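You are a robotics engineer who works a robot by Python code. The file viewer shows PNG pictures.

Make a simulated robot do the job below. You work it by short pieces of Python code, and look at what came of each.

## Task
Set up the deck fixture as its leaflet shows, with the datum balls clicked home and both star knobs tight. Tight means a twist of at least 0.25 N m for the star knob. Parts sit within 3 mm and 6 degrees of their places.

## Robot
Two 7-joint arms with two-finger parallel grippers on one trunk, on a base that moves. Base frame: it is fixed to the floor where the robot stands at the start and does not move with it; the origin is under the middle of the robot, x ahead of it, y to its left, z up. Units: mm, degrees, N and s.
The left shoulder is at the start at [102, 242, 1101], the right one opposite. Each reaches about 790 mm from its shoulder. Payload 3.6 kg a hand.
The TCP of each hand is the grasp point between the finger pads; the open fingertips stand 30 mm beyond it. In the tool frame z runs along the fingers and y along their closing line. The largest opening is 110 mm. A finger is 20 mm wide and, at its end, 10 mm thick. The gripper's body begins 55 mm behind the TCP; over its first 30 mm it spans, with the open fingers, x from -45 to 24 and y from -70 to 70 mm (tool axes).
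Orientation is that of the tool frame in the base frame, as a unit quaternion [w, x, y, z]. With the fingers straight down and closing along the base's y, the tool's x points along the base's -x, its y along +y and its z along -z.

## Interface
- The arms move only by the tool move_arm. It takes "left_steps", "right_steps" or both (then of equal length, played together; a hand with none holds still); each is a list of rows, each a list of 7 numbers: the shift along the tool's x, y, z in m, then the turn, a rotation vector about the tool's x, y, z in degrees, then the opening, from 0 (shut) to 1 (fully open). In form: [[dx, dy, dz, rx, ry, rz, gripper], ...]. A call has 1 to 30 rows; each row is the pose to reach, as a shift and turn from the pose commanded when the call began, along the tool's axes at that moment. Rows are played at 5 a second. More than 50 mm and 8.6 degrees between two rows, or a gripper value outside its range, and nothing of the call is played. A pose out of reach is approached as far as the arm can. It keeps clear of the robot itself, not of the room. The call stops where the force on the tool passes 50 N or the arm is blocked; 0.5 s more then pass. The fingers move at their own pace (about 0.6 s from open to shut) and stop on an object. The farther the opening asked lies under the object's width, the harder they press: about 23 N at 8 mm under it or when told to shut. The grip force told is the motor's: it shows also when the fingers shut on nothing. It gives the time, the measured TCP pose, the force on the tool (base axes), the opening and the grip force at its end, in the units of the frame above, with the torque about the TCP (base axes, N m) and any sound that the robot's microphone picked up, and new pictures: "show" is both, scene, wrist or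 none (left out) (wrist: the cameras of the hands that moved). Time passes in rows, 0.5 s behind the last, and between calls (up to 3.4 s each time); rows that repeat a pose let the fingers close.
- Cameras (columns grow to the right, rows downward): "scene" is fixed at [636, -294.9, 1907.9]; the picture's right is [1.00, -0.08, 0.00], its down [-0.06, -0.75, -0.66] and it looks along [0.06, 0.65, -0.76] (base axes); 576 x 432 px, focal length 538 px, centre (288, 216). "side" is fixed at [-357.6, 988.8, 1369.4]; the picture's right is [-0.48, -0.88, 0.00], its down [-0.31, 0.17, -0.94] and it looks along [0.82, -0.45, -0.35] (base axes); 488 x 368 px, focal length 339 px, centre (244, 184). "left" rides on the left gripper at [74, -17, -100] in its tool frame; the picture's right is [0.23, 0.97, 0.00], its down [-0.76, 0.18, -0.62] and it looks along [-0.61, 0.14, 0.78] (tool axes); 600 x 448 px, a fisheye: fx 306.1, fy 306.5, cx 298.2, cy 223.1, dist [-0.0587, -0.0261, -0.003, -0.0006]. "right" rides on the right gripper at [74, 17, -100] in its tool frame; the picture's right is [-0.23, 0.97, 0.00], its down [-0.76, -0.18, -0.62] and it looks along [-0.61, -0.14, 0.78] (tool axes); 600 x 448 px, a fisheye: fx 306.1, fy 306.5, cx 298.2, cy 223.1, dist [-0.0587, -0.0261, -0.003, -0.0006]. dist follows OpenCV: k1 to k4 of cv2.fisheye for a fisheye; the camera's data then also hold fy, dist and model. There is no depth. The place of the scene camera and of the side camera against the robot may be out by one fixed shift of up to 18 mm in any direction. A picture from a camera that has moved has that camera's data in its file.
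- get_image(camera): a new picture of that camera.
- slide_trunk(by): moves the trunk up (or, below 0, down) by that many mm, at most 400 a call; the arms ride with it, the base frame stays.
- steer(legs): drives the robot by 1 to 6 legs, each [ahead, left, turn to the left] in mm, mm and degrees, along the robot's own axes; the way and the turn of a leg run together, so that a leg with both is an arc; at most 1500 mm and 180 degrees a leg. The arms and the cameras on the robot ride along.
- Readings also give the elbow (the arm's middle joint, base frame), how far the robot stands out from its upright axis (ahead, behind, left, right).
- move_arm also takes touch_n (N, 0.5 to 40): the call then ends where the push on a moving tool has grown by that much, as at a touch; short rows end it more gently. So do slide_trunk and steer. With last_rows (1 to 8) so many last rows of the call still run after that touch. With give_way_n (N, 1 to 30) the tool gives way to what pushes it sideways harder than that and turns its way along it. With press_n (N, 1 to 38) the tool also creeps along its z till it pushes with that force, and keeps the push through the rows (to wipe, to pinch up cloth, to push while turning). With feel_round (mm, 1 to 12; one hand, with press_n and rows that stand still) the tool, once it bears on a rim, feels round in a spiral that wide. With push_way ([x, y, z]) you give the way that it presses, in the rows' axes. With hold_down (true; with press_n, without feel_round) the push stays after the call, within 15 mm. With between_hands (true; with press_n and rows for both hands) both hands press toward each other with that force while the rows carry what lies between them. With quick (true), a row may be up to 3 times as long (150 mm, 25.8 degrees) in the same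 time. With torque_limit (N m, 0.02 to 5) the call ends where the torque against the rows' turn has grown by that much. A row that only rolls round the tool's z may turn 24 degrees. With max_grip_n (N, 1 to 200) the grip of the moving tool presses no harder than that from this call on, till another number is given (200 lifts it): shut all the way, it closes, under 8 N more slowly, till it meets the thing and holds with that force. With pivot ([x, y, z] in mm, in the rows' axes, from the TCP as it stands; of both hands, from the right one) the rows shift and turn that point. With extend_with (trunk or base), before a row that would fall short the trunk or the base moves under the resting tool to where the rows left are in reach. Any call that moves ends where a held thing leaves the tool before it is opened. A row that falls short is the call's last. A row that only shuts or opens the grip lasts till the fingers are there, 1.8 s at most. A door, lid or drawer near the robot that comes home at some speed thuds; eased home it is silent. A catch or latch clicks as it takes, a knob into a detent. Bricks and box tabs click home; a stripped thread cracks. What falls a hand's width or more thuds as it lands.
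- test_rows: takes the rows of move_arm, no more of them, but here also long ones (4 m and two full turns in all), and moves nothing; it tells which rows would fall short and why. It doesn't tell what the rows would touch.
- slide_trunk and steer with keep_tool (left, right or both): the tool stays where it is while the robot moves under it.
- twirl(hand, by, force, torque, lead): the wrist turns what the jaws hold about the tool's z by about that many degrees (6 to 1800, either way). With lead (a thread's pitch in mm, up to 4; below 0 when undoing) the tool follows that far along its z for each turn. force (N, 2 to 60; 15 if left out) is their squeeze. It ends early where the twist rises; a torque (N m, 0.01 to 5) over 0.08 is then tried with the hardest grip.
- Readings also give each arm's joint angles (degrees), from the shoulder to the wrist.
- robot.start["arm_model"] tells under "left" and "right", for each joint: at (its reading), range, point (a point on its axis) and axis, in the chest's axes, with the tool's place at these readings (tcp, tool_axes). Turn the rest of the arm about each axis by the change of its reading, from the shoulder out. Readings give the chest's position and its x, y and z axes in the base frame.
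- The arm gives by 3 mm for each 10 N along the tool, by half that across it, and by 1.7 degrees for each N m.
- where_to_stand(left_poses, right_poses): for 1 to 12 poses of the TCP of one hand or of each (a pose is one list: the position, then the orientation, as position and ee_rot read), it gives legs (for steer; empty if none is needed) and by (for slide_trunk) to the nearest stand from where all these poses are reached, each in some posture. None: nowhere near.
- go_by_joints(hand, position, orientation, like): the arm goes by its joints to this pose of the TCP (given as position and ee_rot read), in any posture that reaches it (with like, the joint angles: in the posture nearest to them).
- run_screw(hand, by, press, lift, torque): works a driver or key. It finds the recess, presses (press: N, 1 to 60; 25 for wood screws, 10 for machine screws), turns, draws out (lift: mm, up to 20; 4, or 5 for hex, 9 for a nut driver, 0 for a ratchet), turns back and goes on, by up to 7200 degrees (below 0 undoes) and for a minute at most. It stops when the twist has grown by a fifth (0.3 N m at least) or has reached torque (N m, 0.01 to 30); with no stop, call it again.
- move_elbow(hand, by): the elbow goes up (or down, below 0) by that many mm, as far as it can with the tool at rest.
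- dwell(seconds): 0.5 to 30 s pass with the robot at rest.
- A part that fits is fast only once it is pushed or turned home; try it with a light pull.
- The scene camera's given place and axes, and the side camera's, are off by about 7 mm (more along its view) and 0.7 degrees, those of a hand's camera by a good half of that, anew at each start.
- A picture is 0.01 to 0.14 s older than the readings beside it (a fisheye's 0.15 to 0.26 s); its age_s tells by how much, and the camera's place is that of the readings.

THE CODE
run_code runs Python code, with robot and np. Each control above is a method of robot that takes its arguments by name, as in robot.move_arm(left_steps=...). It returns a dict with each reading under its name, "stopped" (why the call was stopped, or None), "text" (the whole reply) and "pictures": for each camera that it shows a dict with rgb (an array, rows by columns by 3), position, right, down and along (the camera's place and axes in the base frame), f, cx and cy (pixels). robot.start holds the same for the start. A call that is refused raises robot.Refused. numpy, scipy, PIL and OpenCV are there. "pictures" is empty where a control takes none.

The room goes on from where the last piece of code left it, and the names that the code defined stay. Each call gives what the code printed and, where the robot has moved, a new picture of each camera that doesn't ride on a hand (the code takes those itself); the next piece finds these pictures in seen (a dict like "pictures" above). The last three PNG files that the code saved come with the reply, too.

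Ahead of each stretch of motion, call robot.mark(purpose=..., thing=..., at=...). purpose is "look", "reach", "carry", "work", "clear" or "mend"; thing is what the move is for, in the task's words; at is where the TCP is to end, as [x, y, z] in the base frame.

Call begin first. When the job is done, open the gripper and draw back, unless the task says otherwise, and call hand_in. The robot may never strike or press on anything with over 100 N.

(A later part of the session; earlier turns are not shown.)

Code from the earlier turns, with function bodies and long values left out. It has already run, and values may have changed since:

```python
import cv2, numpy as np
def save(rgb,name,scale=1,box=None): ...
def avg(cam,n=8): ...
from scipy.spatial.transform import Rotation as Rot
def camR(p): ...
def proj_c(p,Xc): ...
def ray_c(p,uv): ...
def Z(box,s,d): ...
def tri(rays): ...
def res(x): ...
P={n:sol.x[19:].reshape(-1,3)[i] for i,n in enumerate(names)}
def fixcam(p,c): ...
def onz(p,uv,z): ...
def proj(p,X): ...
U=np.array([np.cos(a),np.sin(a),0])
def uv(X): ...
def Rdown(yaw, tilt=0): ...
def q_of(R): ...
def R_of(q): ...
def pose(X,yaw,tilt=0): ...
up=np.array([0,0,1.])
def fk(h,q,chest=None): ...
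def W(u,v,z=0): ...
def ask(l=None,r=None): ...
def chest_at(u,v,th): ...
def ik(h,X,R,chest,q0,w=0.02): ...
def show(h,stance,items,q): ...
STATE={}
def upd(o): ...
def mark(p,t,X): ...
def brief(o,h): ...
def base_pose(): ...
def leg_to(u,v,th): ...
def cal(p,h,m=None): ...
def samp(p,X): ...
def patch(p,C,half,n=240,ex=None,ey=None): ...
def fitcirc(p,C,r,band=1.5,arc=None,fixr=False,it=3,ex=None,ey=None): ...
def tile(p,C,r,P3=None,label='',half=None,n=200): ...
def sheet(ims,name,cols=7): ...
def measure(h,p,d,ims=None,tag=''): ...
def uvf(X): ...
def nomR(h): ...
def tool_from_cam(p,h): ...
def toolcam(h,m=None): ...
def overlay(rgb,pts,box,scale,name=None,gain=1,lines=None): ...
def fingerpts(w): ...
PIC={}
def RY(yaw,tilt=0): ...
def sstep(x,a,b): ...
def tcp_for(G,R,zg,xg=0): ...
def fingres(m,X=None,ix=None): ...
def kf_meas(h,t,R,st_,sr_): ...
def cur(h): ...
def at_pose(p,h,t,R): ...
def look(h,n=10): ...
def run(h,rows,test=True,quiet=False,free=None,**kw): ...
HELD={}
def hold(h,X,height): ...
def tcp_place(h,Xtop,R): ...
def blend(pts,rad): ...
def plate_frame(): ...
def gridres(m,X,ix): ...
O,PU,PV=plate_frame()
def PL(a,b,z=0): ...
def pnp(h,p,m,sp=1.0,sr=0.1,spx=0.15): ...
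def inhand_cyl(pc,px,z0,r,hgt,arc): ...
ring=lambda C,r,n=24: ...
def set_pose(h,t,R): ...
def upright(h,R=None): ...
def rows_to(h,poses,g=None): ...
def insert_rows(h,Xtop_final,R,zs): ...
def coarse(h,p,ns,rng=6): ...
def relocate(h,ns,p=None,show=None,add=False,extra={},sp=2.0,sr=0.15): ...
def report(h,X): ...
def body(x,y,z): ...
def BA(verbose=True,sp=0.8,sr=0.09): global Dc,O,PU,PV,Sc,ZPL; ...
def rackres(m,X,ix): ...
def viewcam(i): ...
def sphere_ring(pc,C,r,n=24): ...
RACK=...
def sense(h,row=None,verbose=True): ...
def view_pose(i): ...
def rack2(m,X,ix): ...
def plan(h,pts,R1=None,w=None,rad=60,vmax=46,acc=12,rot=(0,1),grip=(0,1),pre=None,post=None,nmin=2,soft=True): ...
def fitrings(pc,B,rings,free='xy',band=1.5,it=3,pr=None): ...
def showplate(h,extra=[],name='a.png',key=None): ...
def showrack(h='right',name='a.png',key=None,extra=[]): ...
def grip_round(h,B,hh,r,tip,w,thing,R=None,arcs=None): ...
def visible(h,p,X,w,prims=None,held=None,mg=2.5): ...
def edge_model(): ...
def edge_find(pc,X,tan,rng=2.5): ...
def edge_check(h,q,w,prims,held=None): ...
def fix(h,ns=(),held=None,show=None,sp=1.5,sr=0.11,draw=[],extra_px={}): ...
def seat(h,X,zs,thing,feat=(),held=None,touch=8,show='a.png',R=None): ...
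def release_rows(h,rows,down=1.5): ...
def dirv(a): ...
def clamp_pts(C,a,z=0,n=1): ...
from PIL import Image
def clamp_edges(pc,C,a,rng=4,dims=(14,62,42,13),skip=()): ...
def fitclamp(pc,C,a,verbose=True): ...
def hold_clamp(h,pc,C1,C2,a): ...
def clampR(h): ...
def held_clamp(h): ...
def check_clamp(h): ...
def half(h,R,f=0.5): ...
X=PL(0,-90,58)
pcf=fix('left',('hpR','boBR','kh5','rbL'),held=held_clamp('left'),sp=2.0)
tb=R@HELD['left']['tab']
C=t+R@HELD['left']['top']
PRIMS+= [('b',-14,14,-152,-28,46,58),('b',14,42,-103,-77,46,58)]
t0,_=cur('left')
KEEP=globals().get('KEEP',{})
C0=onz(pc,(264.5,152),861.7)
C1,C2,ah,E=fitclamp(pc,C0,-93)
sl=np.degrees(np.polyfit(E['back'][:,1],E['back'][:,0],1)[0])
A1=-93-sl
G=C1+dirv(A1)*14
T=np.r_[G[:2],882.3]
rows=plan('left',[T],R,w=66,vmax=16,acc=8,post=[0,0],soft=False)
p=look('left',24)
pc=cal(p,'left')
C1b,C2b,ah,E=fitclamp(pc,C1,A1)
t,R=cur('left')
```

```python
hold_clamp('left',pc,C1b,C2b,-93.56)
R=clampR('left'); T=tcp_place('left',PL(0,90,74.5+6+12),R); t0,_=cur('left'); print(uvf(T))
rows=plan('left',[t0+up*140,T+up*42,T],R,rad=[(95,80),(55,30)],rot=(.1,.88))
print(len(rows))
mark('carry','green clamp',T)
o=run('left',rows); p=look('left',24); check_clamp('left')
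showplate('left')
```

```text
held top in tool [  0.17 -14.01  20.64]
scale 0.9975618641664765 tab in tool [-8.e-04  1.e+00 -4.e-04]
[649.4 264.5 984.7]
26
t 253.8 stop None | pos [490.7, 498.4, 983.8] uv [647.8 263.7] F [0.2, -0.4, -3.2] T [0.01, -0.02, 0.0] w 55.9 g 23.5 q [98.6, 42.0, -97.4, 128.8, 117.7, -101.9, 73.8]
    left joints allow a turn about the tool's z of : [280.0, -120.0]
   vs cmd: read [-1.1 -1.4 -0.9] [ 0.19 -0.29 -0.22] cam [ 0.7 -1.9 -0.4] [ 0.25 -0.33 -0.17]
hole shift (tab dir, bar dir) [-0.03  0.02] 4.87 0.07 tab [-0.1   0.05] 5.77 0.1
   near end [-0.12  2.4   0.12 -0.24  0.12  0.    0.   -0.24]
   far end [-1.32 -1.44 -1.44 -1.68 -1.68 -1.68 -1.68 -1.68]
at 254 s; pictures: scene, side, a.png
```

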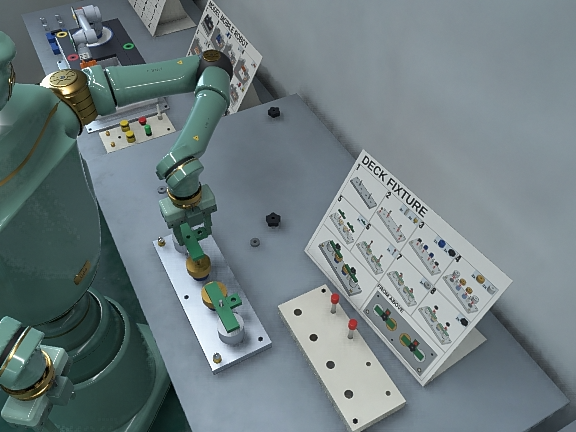

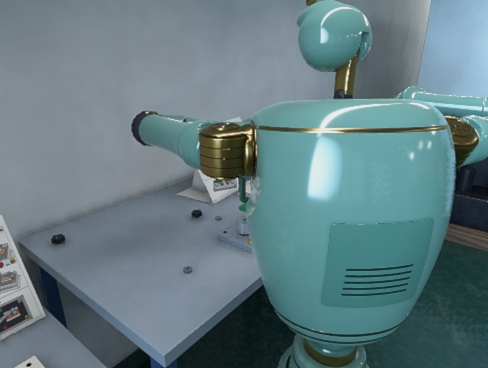

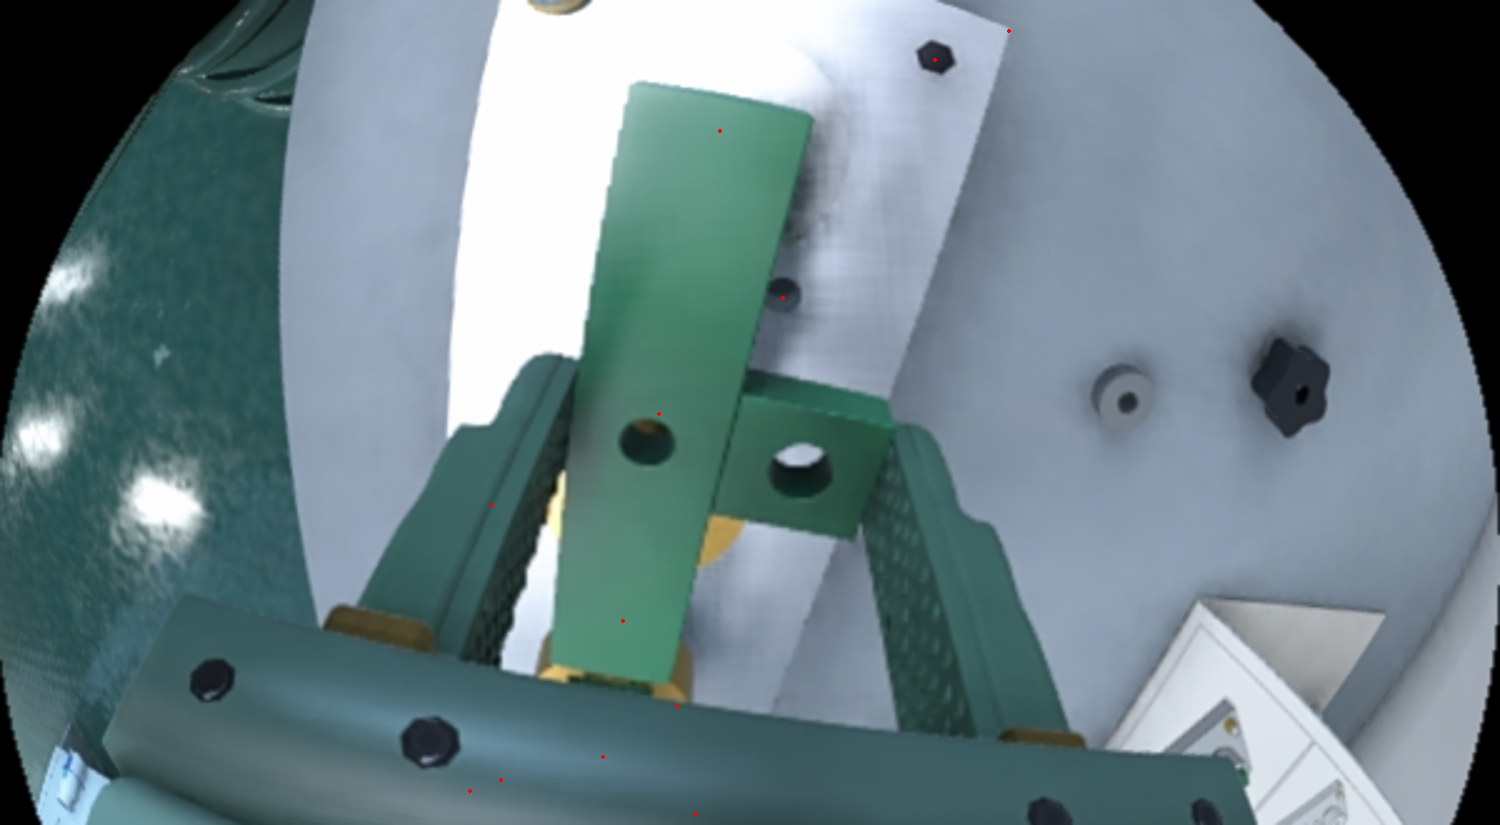

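```python
KEEP['cLhover']=p
for use in (('boBL',),('hpL','boBL')):
    pcf=fix('left',use,held=held_clamp('left'),sp=2.0,show='a.png')
    X=PL(0,90,58); report('left',X)
t,R=cur('left'); tb=R@HELD['left']['tab']; print('tab angle',np.degrees(np.arctan2(tb@PV,tb@PU)))
```

```text
fix shift [ 0.68 -0.56 -0.67 -0.01 -0.    0.14] sd [0.27 0.29 0.23] {'F': (22, 0.04), 'B': (31, -0.01)} {'boBL': 0.1}
axis [-0.0051 -0.0033  1.    ] bottom [-0.1 -1.8 21.2] top [-0.2 -1.8 33.2]
fix shift [ 0.73 -0.64 -0.6  -0.01 -0.    0.15] sd [0.26 0.28 0.23] {'F': (22, 0.07), 'B': (33, -0.07)} {'hpL': 0.15, 'boBL': 0.11}
axis [-0.0051 -0.0034  1.    ] bottom [-0.1 -1.9 21.3] top [-0.2 -1.9 33.3]
tab angle -0.029001714384030812
at 254 s; pictures: a.png
```

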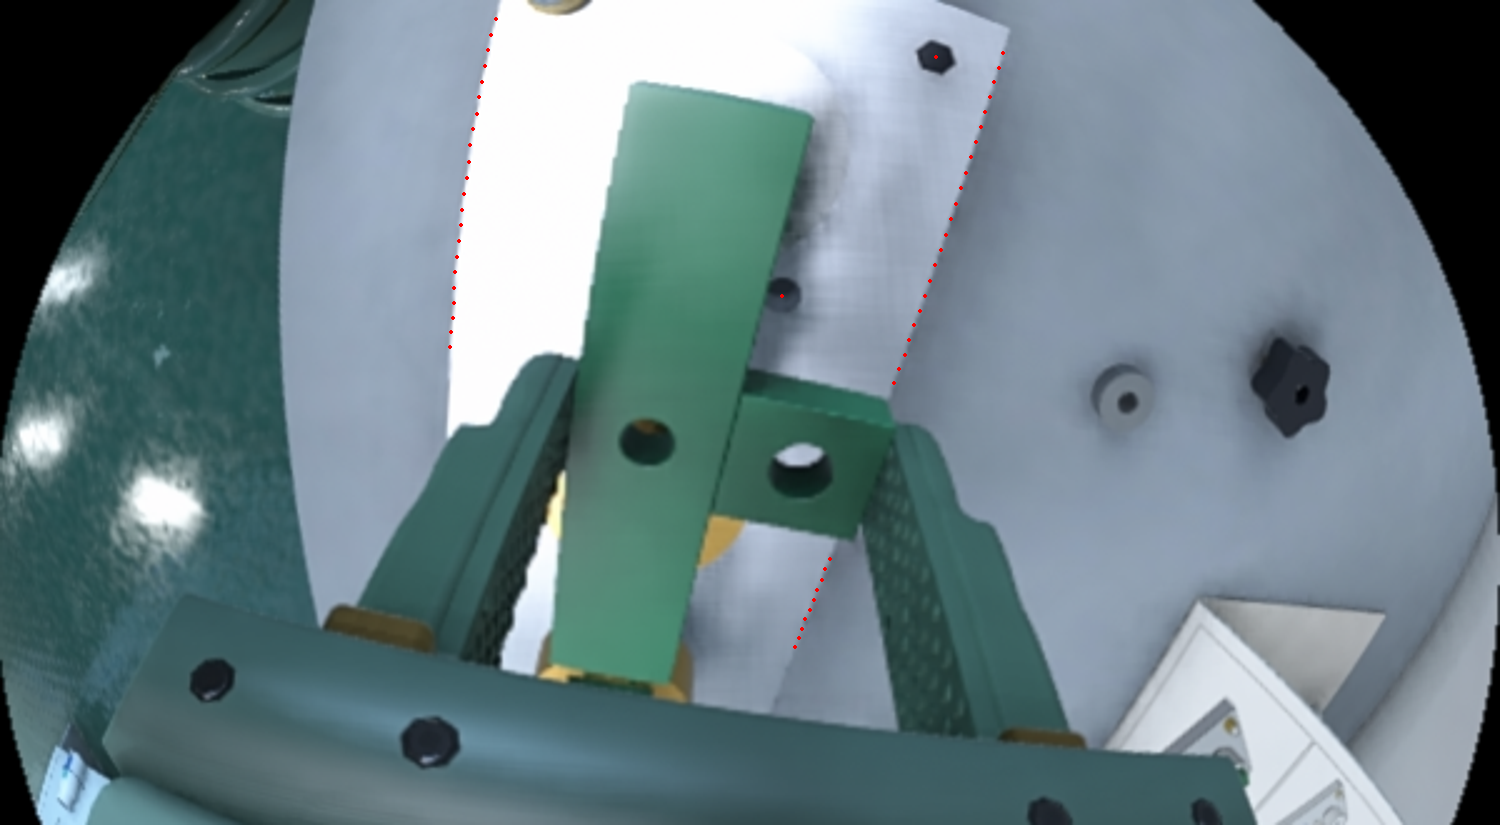

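```python
R=half('left',clampR('left'),0.4)
rows,T=insert_rows('left',X,R,[33,31.5,30,27,23,18,13,8,4,1,-2,-4,-5.5])
mark('carry','green clamp',T)
o=run('left',rows,touch_n=8)
p=look('left',24); check_clamp('left')
pcf=fix('left',('hpL','boBL'),held=held_clamp('left'),sp=2.0)
report('left',X); t,R=cur('left'); tb=R@HELD['left']['tab']; print('tab angle',np.degrees(np.arctan2(tb@PV,tb@PU)))
C=t+R@HELD['left']['top']
overlay(p['rgb'],list(proj(pcf,ring(P['tL'],3.2)))+list(proj(pcf,ring(C,4.7)))+list(proj(pcf,ring(PL(0,45,46),28,60)))+list(proj(pcf,ring(PL(0,135,46),28,60))),(190,10,420,290),4,'a.png')
```

```text
t 256.9 stop stopped in row 13 (left hand): the force on the tool changed by as much as was asked; the commanded pose now lies on the row's line, as far along as the tool got | pos [489.8, 499.8, 950.3] uv [647.5 265.3] F [0.0, -0.1, -4.2] T [-0.01, -0.01, 0.0] w 55.9 g 23.0 q [93.5, 42.1, -99.0, 127.9, 110.9, -99.6, 72.5]
    left joints allow a turn about the tool's z of : [270.0, -100.0]
    stopped in row 13 (left hand) : the force on the tool changed by as much as was asked; the commanded pose now lies on the row's line, as far along as the tool got
hole shift (tab dir, bar dir) [-0.14 -0.23] 5.05 0.11 tab [-0.08  0.06] 5.75 0.1
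   near end [0.12 0.24 0.12 0.   0.12 0.36 0.   0.48]
   far end [-1.44 -1.56 -1.32 -1.56 -1.56 -1.56 -1.56 -1.8 ]
fix shift [ 1.73 -0.17 -0.43 -0.03  0.01  0.11] sd [0.21 0.22 0.16] {'F': (22, -0.01), 'B': (26, -0.08)} {'hpL': 0.25, 'boBL': 0.09}
axis [-0.003  -0.0035  1.    ] bottom [  0.1  -0.1 -12.2] top [ 0.  -0.1 -0.2]
tab angle -0.04530110831093108
at 257 s; pictures: scene, side, a.png
```

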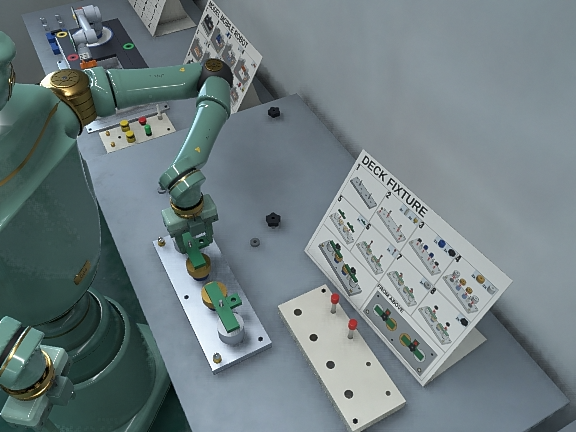

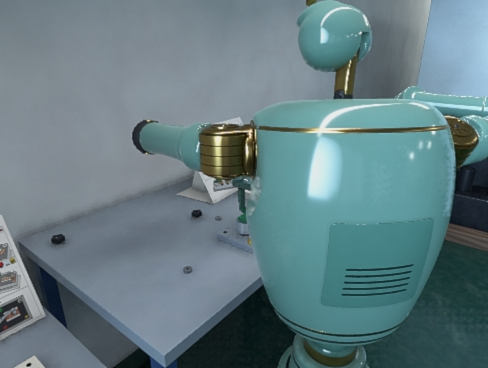

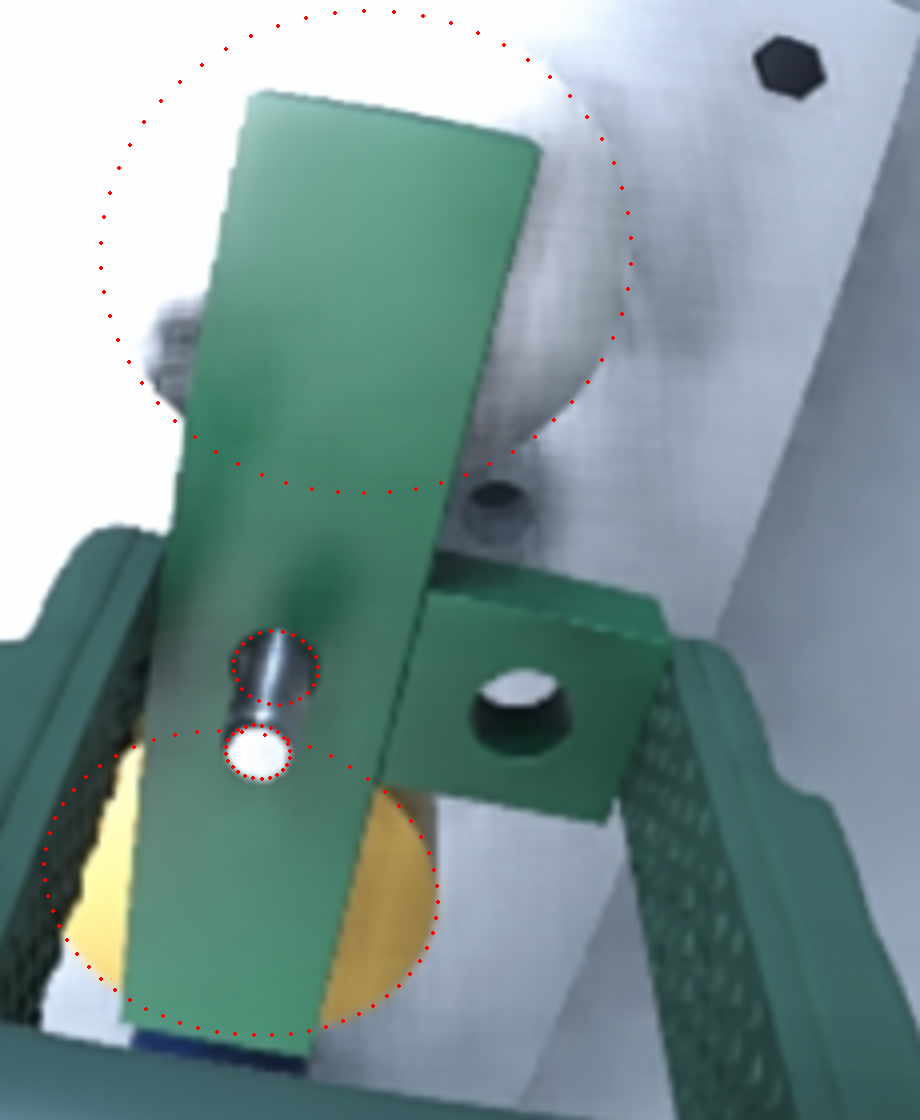

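```python
PRIMS+= [('b',-14,14,28,152,46,58),('b',14,42,77,103,46,58)]
ims=[]
for key,pp in (('now',PIC['left_fix']),('c1hover',KEEP['c1hover']),('cLhover',KEEP['cLhover'])):
    pcx=cal(pp,'left')
    for n in('k1','w2'):
        ims.append(Image.fromarray(np.clip(patch(pcx,P[n],32,400)*(2.2 if n=='k1' else 1.2),0,255).astype('uint8')))
S=Image.new('RGB',(1200,800))
for i,im in enumerate(ims): S.paste(im,(400*(i//2),400*(i%2)))
S.save('a.png')
print(base_pose())
qR=STATE['right_joint angles']
for st in ((225,300,10),(235,290,8),(240,270,12)):
    q=show('right',st,[('r1',20,0,0),('hpL',90,0,None),('r2',20,0,0),('hpR',90,0,None),('w1',25,0,None),('tL',30,0,0),('w2',25,0,None),('tR',30,0,0),('k1',15,0,None)],[95,45,-100,90,115,-92,85])
    q=show('left',st,[('tL',30,0,None)],[95,45,-100,90,115,-92,85])
```

```text
(array([ 99.1, 498.5]), np.float64(-21.9939906755462), array([ 143.1,  483.1, 1205.6]))
right (225, 300, 10) shoulder [ 333.   74. 1205.]
   r1 20 0 yaw 0 err 0.0 [  91.   52.  -90.   67.  119. -101.   57.] elbow [ 584. -112. 1180.]
   hpL 90 0 yaw 30 err 0.0 [  94.   33.  -96.  112.  116. -101.   91.] elbow [ 631.  -21. 1184.]
   r2 20 0 yaw 0 err 0.0 [  87.   55.  -83.   60.  118. -103.   47.] elbow [ 570. -128. 1173.]
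   hpR 90 0 yaw 2 err 0.0 [  89.   66.  -90.  124.  114. -103.   98.] elbow [ 529. -170. 1181.]
   w1 25 0 yaw 56 err 0.4 [  79.  -23.  -90.   44.  103. -100.   53.] elbow [ 565.  265. 1117.]
   tL 30 0 yaw 0 err 0.0 [ 101.   33. -102.  118.  117.  -96.  124.] elbow [ 632.  -20. 1217.]
   w2 25 0 yaw 22 err 0.0 [ 84.  24. -93.  74. 109. -94.  68.] elbow [ 634.   24. 1135.]
   tR 30 0 yaw 0 err 0.0 [  94.   69.  -94.  130.  116. -103.  104.] elbow [ 518. -179. 1194.]
   k1 15 0 yaw 23 err 0.1 [ 84.   5. -86.  36. 109. -96.  48.] elbow [ 632.  128. 1131.]
left (225, 300, 10) shoulder [ 249.  550. 1205.]
   tL 30 0 yaw -36 err 0.0 [  94.   -6.  -94.   85.  120. -105.   77.] elbow [ 561.  544. 1185.]
right (235, 290, 8) shoulder [ 335.   60. 1205.]
   r1 20 0 yaw 0 err 0.0 [  91.   49.  -90.   68.  119. -101.   59.] elbow [ 588. -122. 1180.]
   hpL 90 0 yaw 32 err 0.0 [  94.   28.  -96.  110.  116. -101.   90.] elbow [ 637.  -22. 1184.]
   r2 20 0 yaw 0 err 0.0 [  88.   53.  -84.   62.  118. -104.   49.] elbow [ 572. -142. 1172.]
   hpR 90 0 yaw 4 err 0.0 [  90.   62.  -91.  124.  114. -103.   98.] elbow [ 540. -176. 1180.]
   w1 25 0 yaw 57 err 12.4 [ 78. -23. -90.  49. 101. -97.  54.] elbow [ 572.  243. 1113.]
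   tL 30 0 yaw 0 err 0.0 [ 102.   28. -103.  117.  117.  -94.  125.] elbow [ 637.  -19. 1222.]
   w2 25 0 yaw 23 err 0.0 [ 85.  20. -94.  73. 109. -94.  67.] elbow [ 638.   22. 1135.]
   tR 30 0 yaw 0 err 0.0 [  96.   64.  -96.  131.  116. -102.  106.] elbow [ 532. -184. 1196.]
   k1 15 0 yaw 24 err 0.1 [ 84.   0. -87.  33. 109. -96.  46.] elbow [ 632.  129. 1132.]
left (235, 290, 8) shoulder [ 267.  539. 1205.]
   tL 30 0 yaw -37 err 0.0 [  96.   -1.  -95.   92.  120. -103.   80.] elbow [ 580.  548. 1191.]
right (240, 270, 12) shoulder [ 356.   47. 1205.]
   r1 20 0 yaw 0 err 0.0 [  92.   56.  -92.   77.  119. -100.   64.] elbow [ 600. -147. 1184.]
   hpL 90 0 yaw 35 err 0.0 [  94.   30.  -96.  113.  116. -101.   91.] elbow [ 660.  -23. 1185.]
   r2 20 0 yaw 0 err 0.0 [  88.   61.  -86.   72.  119. -102.   54.] elbow [ 580. -170. 1178.]
   hpR 90 0 yaw 7 err 0.0 [  90.   65.  -92.  128.  113. -102.  100.] elbow [ 564. -185. 1182.]
   w1 25 0 yaw 59 err 8.8 [ 79. -23. -90.  46. 102. -97.  53.] elbow [ 580.  247. 1116.]
   tL 30 0 yaw 0 err 0.0 [ 104.   29. -104.  119.  117.  -93.  129.] elbow [ 661.  -17. 1228.]
   w2 25 0 yaw 26 err 0.0 [ 85.  24. -95.  78. 109. -93.  70.] elbow [ 660.   10. 1139.]
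   tR 30 0 yaw 0 err 0.1 [  96.   67.  -97.  135.  115. -102.  112.] elbow [ 557. -192. 1197.]
   k1 15 0 yaw 26 err 0.1 [ 84.   7. -87.  44. 109. -97.  52.] elbow [ 655.   99. 1130.]
left (240, 270, 12) shoulder [ 255.  520. 1205.]
   tL 30 0 yaw -34 err 0.0 [  95.   -2.  -95.   92.  120. -103.   80.] elbow [ 567.  545. 1190.]
at 257 s; pictures: a.png
```

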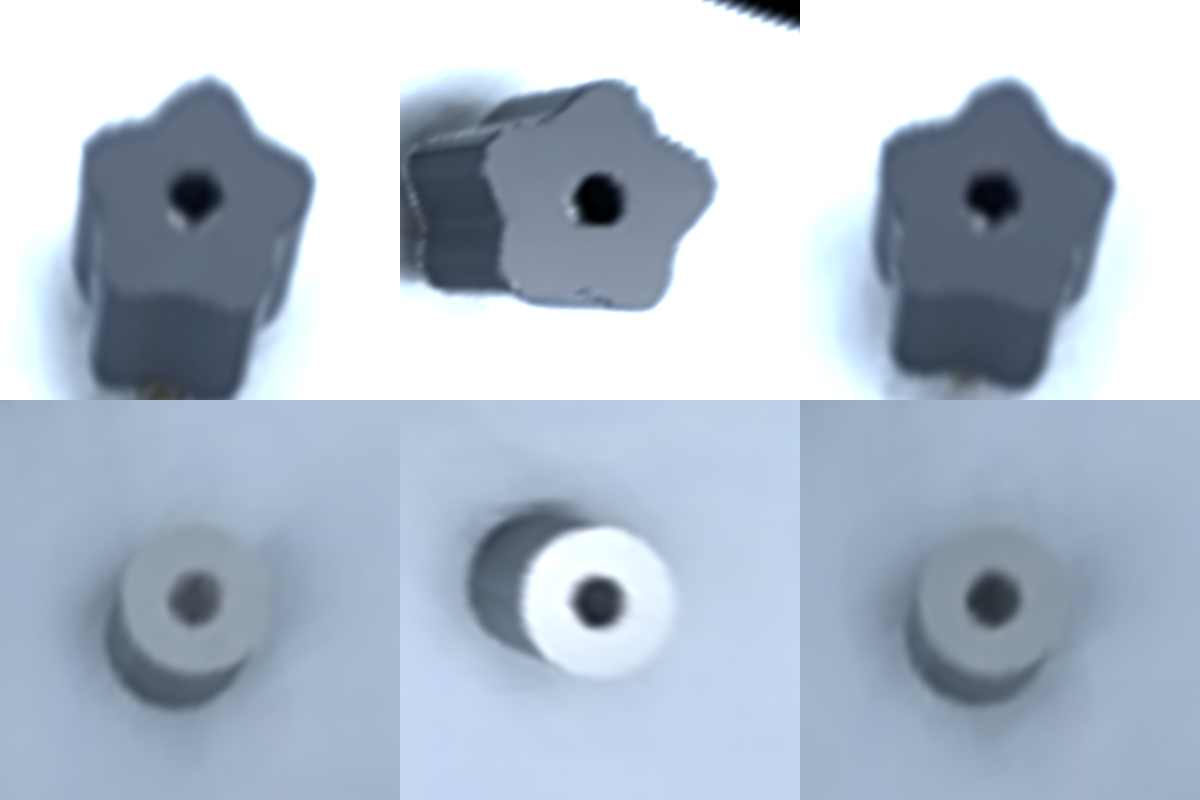

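```python
ST=(262,250,-6)
q=show('right',ST,[('r1',20,0,0),('hpL',100,0,20),('r2',20,0,0),('hpR',100,0,10),('w2',25,0,None)],[95,45,-100,90,115,-92,85])
q=show('left',ST,[('w1',150,0,-10),('w1',25,0,-10),('tL',30,0,-15),('w2',25,0,-15),('tR',30,0,-15),('k1',15,0,None),('tR',30,0,None)],[95,45,-100,90,115,-92,85])
b,hd,cp=base_pose(); dth=23.3+ST[2]-hd
Rz=Rot.from_euler('z',-dth,degrees=True).as_matrix()
T=np.r_[b,0]+Rz@(np.r_[P['w1'][:2],1010]-W(ST[0],ST[1],0)); print(uvf(T),dth)
t0,_=cur('left'); R=RY(-10-dth,0)
rows=release_rows('left',plan('left',[t0+up*62,T],R,w=40,pre=[68],rad=[(28,60)],rot=(.2,1),grip=(.4,.95),soft=False),1.2)
print(len(rows)); print(robot.test_rows(left_steps=rows)['text'][:200]); print(leg_to(*ST))
```

```text
right (262, 250, -6) shoulder [ 303.    3. 1205.]
   r1 20 0 yaw 0 err 0.0 [  91.   23.  -89.   57.  118. -103.   60.] elbow [ 588. -124. 1173.]
   hpL 100 0 yaw 20 err 0.0 [  95.    3.  -95.   95.  119. -102.   98.] elbow [ 615.  -19. 1189.]
   r2 20 0 yaw 0 err 0.0 [  89.   29.  -83.   54.  116. -106.   52.] elbow [ 574. -150. 1165.]
   hpR 100 0 yaw 10 err 0.0 [  94.   36.  -94.  115.  117. -103.   96.] elbow [ 555. -183. 1187.]
   w2 25 0 yaw 27 err 0.1 [ 82.  -8. -90.  50. 106. -98.  56.] elbow [ 602.   46. 1122.]
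left (262, 250, -6) shoulder [ 354.  483. 1205.]
   w1 150 0 yaw -10 err 0.0 [ 101.   78.  -96.  131.  123. -107.   83.] elbow [ 478.  771. 1208.]
   w1 25 0 yaw -10 err 0.0 [ 80.  74. -97. 125.  96. -87.  76.] elbow [ 491.  762. 1166.]
   tL 30 0 yaw -15 err 0.0 [ 100.   23. -100.  118.  117.  -97.  115.] elbow [ 660.  549. 1213.]
   w2 25 0 yaw -15 err 0.0 [ 84.  15. -94.  75. 108. -95.  81.] elbow [ 658.  506. 1132.]
   tR 30 0 yaw -15 err 0.0 [  95.   -9.  -94.   83.  120. -104.  116.] elbow [ 646.  373. 1186.]
   k1 15 0 yaw -20 err 0.0 [ 83.  12. -87.  55. 108. -98.  59.] elbow [ 657.  491. 1125.]
   tR 30 0 yaw -55 err 0.0 [  92.   -9.  -91.   83.  119. -108.   78.] elbow [ 646.  374. 1174.]
[ 771.1  396.2 1010. ] 39.2939906755462
14
every row is in reach
[50.359355921158375, -166.61650953580173, 39.2939906755462]
at 257 s; pictures: scene, side
```

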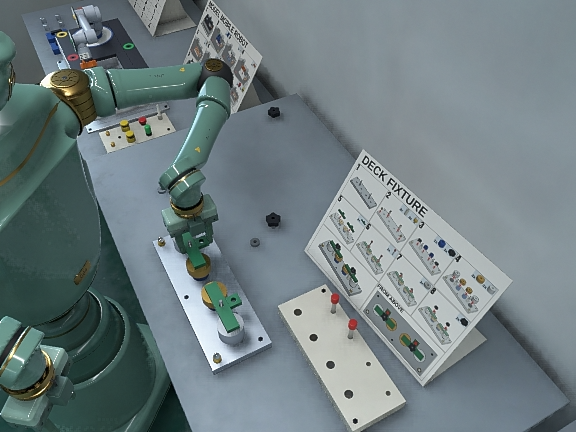

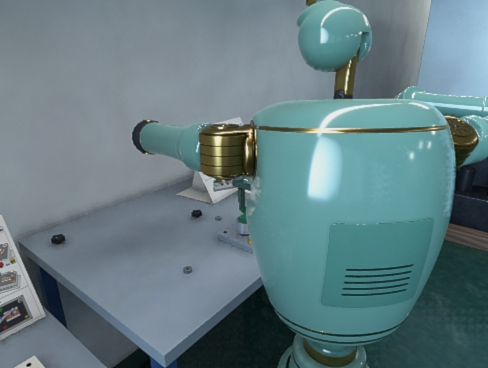

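```python
mark('clear','green clamp',T)
o=run('left',rows,free=False)
leg=leg_to(*ST); mark('reach','red pin',W(567,-104,1070))
o=upd(robot.steer(legs=[leg])); print(o['stopped'],o['time'],o.get('stands out'))
sense('left'); sense('right')
b,hd,cp=base_pose(); print(uvf(np.r_[b,0]),hd-23.3,uvf(cur('left')[0]),uvf(cur('right')[0]))
p=look('left',16); save(p['rgb'],'a.png',1.5); p=look('right',16); save(p['rgb'],'b.png',1.5)
```

```text
t 260.5 stop None | pos [550.7, 670.9, 1009.3] uv [771.2 398.4] F [0.6, 0.4, 0.4] T [-0.01, 0.01, -0.02] w 40.1 g 0.1 q [106.2, 78.1, -100.2, 131.4, 124.0, -105.9, 82.8]
    left joints allow a turn about the tool's z of : [260.0, -90.0]
None 263.2 [409.0, 328.0, 608.0, 607.0]
[264.7 255.1   0. ] -6.550268146991268 [ 651.3  536.3 1010.4] [ 567.8 -102.7 1071.4]
at 263 s; pictures: scene, side, a.png, b.png
```

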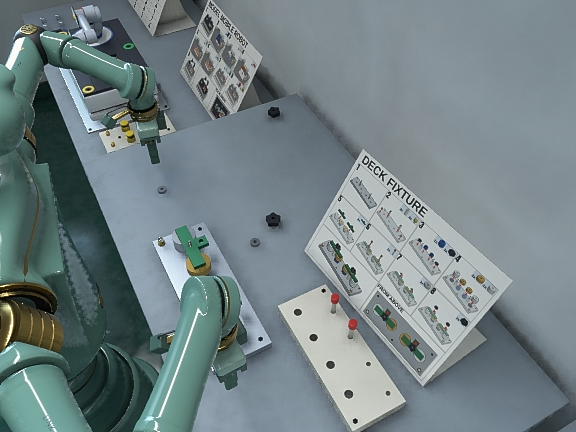

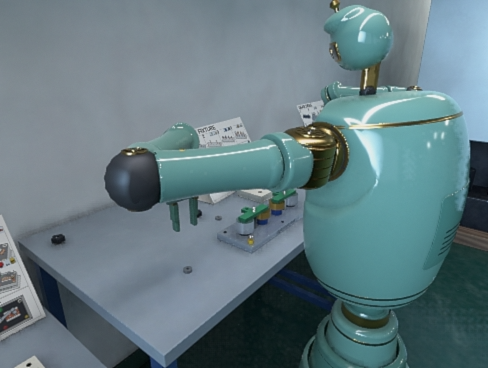

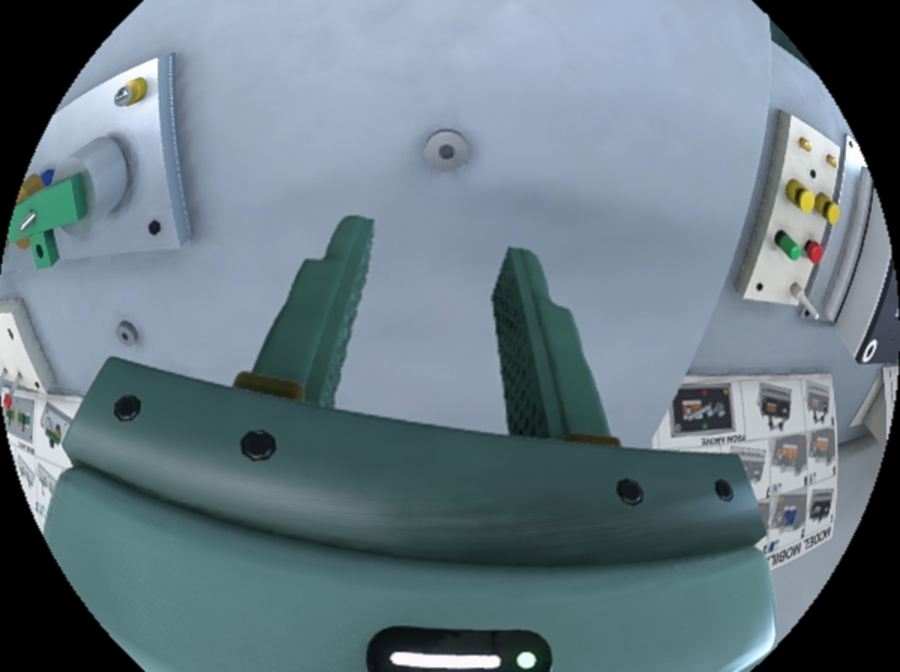

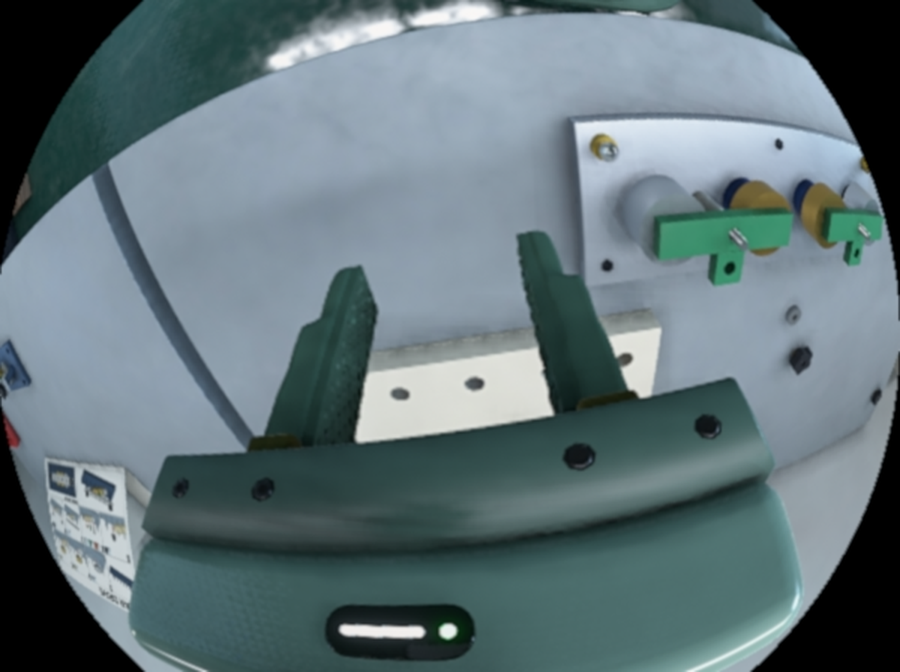

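```python
print(RACK if 'RACK' in globals() else None)
R=RY(5,0); T=np.r_[P['r1'][:2],981]; t0,_=cur('right')
rows=plan('right',[np.r_[T[:2],1050],T],R,w=34,rad=[(110,45)],rot=(0,.9),grip=(.1,.7)); print(len(rows))
mark('reach','red pin',T)
o=run('right',rows,free=False); p=look('right',24); pc=cal(p,'right')
overlay(p['rgb'],proj(pc,ring(P['r1'],8.3)+ring(P['r2'],8.3)+[P[n] for n in('rbL','rbR','kh1','kh2','kh3','kh4','kh5','kh6')]),(0,0,600,330),2.5,'a.png')
```

```text
{'ba1': array([847.42189416, 195.64987424, 877.89878199]), 'ba2': array([875.07052479, 131.45047219, 877.89878199]), 'r1': array([792.26876763, 324.21963209, 877.89878199]), 'r2': array([819.95695281, 259.9283854 , 877.89878199]), 'bl1': array([769.37839952, 200.14686696, 877.89878199]), 'bl2': array([797.01429461, 135.72422108, 877.89878199]), 'bk1': array([714.22527299, 328.71662481, 877.89878199]), 'bk2': array([741.78205898, 264.47766821, 877.89878199])}
16
t 266.4 stop None | pos [791.3, 323.4, 979.8] uv [854.7 -16. ] F [-0.6, -0.6, 0.2] T [0.03, 0.02, 0.01] w 34.2 g 0.0 q [98.7, 22.7, -100.2, 57.3, 126.5, -98.9, 52.8]
    right joints allow a turn about the tool's z of : [140.0, -230.0]
at 266 s; pictures: scene, side, a.png
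```

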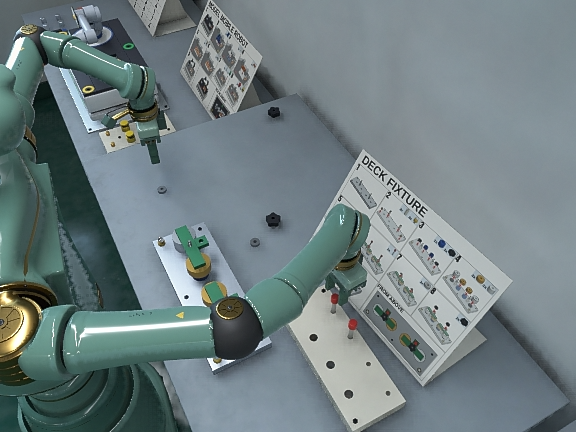

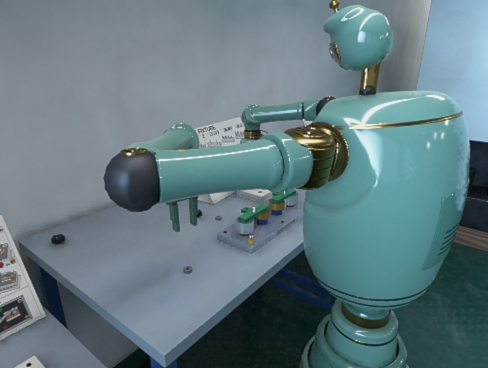

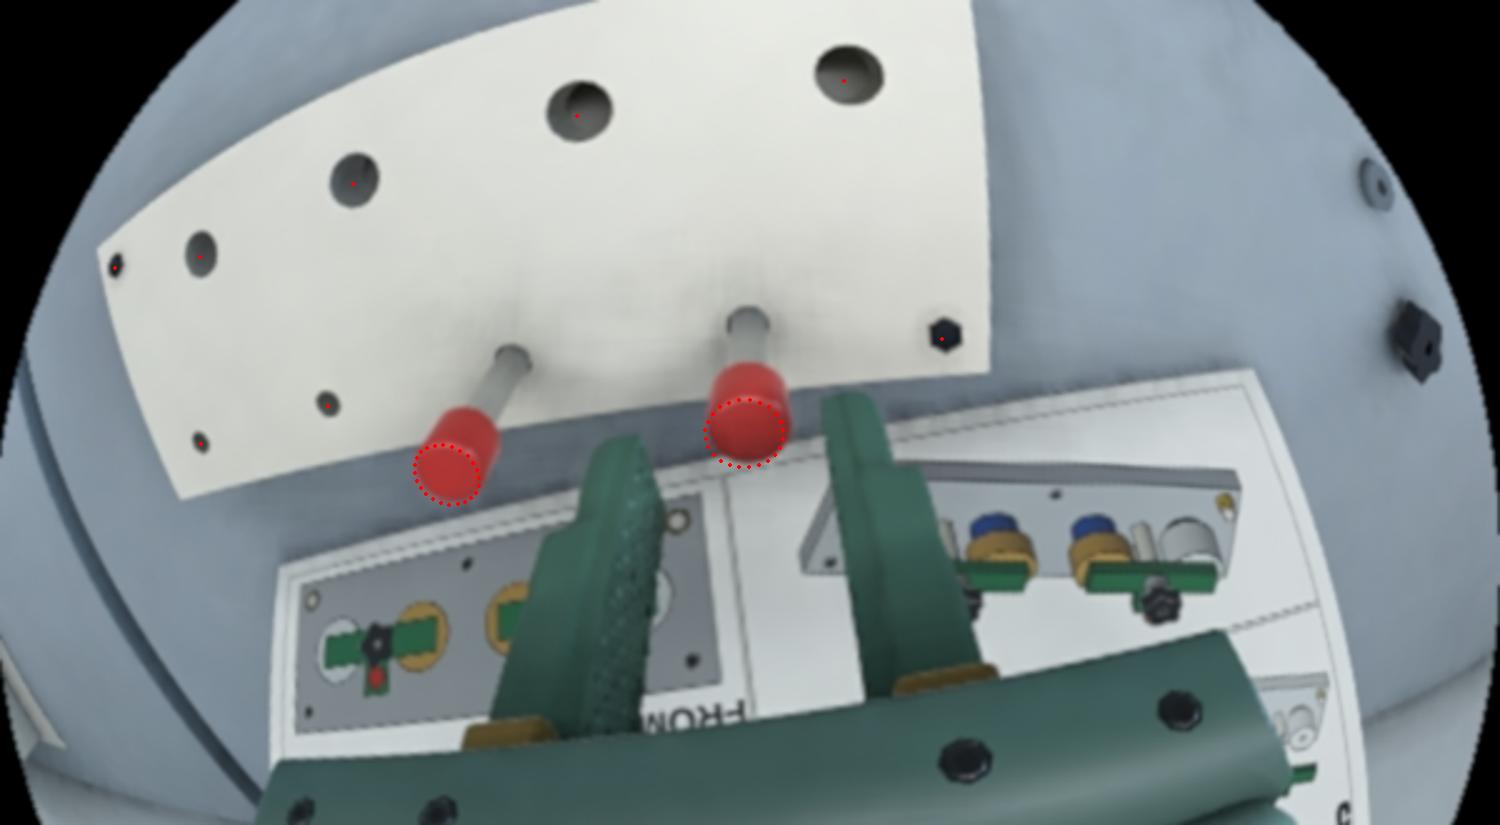

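```python
m=relocate('right',['rbL','rbR','kh1','kh2','kh3','kh4','kh5','kh6'],show='b.png')
pcf=cal(PIC['right_fix'],'right'); KEEP['r1hover']=PIC['right_fix']
for n in('r1','r2'):
    for fr in('xy','xyz','xyr'):
        B,dr,e=fitrings(pcf,P[n],[(0,8.2,-75,75)],fr,band=2); print(n,'top',fr,uvf(B),dr,e)
    for hh in(14,15,16):
        B,dr,e=fitrings(pcf,P[n]-up*hh,[(0,8.2,105,255)],'xy',band=2); print(n,'headbottom',hh,uvf(B),dr,e)
    B,dr,e=fitrings(pcf,RACK[n],[(0,5.4,95,265)],'xyr',band=1.5); print(n,'hole',uvf(B),dr,e)
overlay(p['rgb'],proj(pcf,ring(P['r1'],8.2)+ring(P['r1']-up*16,8.2)+ring(RACK['r1'],5)+ring(P['r2'],8.2)+ring(P['r2']-up*16,8.2)+ring(RACK['r2'],5)),(150,110,340,215),7,'a.png')
```

```text
pnp shift [ 1.79 -0.17 -0.85 -0.13  0.08 -0.13] sd [0.27 0.24 0.23 0.1  0.13 0.05] rms px 0.32
drop {'kh5': 1.06}
pnp shift [ 1.73 -0.11 -0.71 -0.13  0.12 -0.12] sd [0.28 0.23 0.29 0.11 0.14 0.05] rms px 0.18
r1 top xy [855.5 -15.2 938.6] 0.0 0.1
r1 top xyz [851.4 -14.6 945.2] -0.0 0.046
r1 top xyr [855.1 -15.  938.6] 0.39 0.039
r1 headbottom 14 [854.3 -14.9 924.6] 0.0 0.095
r1 headbottom 15 [854.7 -15.  923.6] 0.0 0.09
r1 headbottom 16 [855.2 -15.  922.6] 0.0 0.094
r1 hole [855.7 -15.1 877.9] 0.68 0.066
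r2 top xy [855.5 -85.  938.6] 0.0 0.034
r2 top xyz [854.6 -84.1 940. ] -0.0 0.032
r2 top xyr [855.4 -84.9 938.6] 0.09 0.032
r2 headbottom 14 [854.4 -84.  924.6] 0.0 0.096
r2 headbottom 15 [854.8 -84.5 923.6] 0.0 0.099
r2 headbottom 16 [855.3 -85.  922.6] 0.0 0.098
r2 hole [855.8 -85.6 877.9] 0.86 0.063
at 266 s; pictures: b.png, a.png
```

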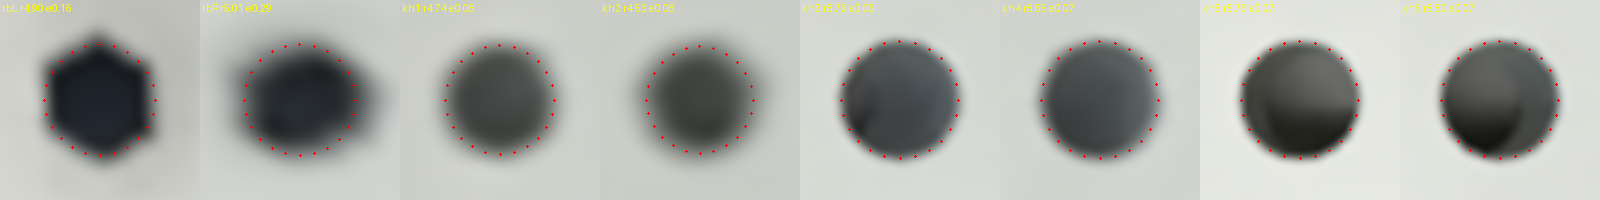

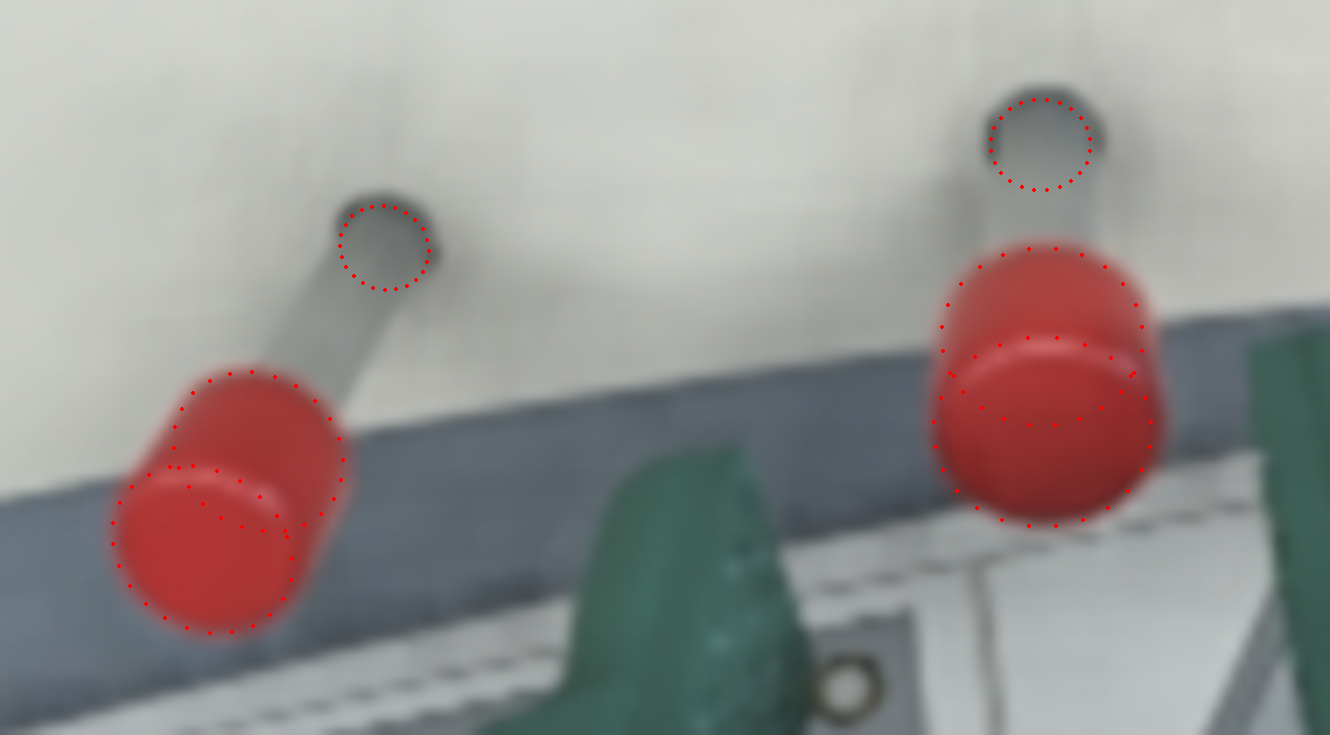

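```python
B1=W(855.4,-15.05,938.6); R=half('right',RY(5,0),0.5); T=B1+up*(-16+2.7+30)
rows=plan('right',[T],R,w=28,vmax=16,acc=8,post=[0,0],soft=False); print(len(rows))
mark('reach','red pin',T)
o=run('right',rows); p=look('right',32)
m=relocate('right',['rbL','kh1','kh3','kh4','kh6'],show='b.png')
pcf=cal(PIC['right_fix'],'right'); KEEP['r1grip']=PIC['right_fix']
overlay(p['rgb'],proj(pcf,ring(B1,8.4)+ring(B1-up*16,8.4)+ring(RACK['r1'],5)+ring(P['r2'],8.2)),(150,110,380,250),6,'a.png')
t,R=cur('right'); print(uvf(t),R[:,2].round(4))
```

```text
6
t 268.2 stop None | pos [790.6, 325.0, 955.1] uv [854.7 -14.2] F [0.3, 1.2, 2.0] T [0.04, -0.03, -0.04] w 16.7 g 23.0 q [96.1, 22.0, -100.0, 56.3, 123.9, -96.3, 51.5]
    left_mean force : [-0.06, 0.29, 0.17]
    right_mean force : [0.13, 0.29, 1.07]
    right joints allow a turn about the tool's z of : [140.0, -230.0]
   vs cmd: read [-1.   0.5 -0.2] [ 0.08 -0.12  0.1 ] cam [-1.   1.4  0.4] [ 0.21 -0.17 -0.01]
pnp shift [ 0.26  0.16 -0.48 -0.07  0.08 -0.12] sd [0.21 0.17 0.19 0.09 0.14 0.05] rms px 0.09
[855.4 -14.3 954.8] [ 8.e-04  5.e-04 -1.e+00]
at 268 s; pictures: scene, side, b.png, a.png
```

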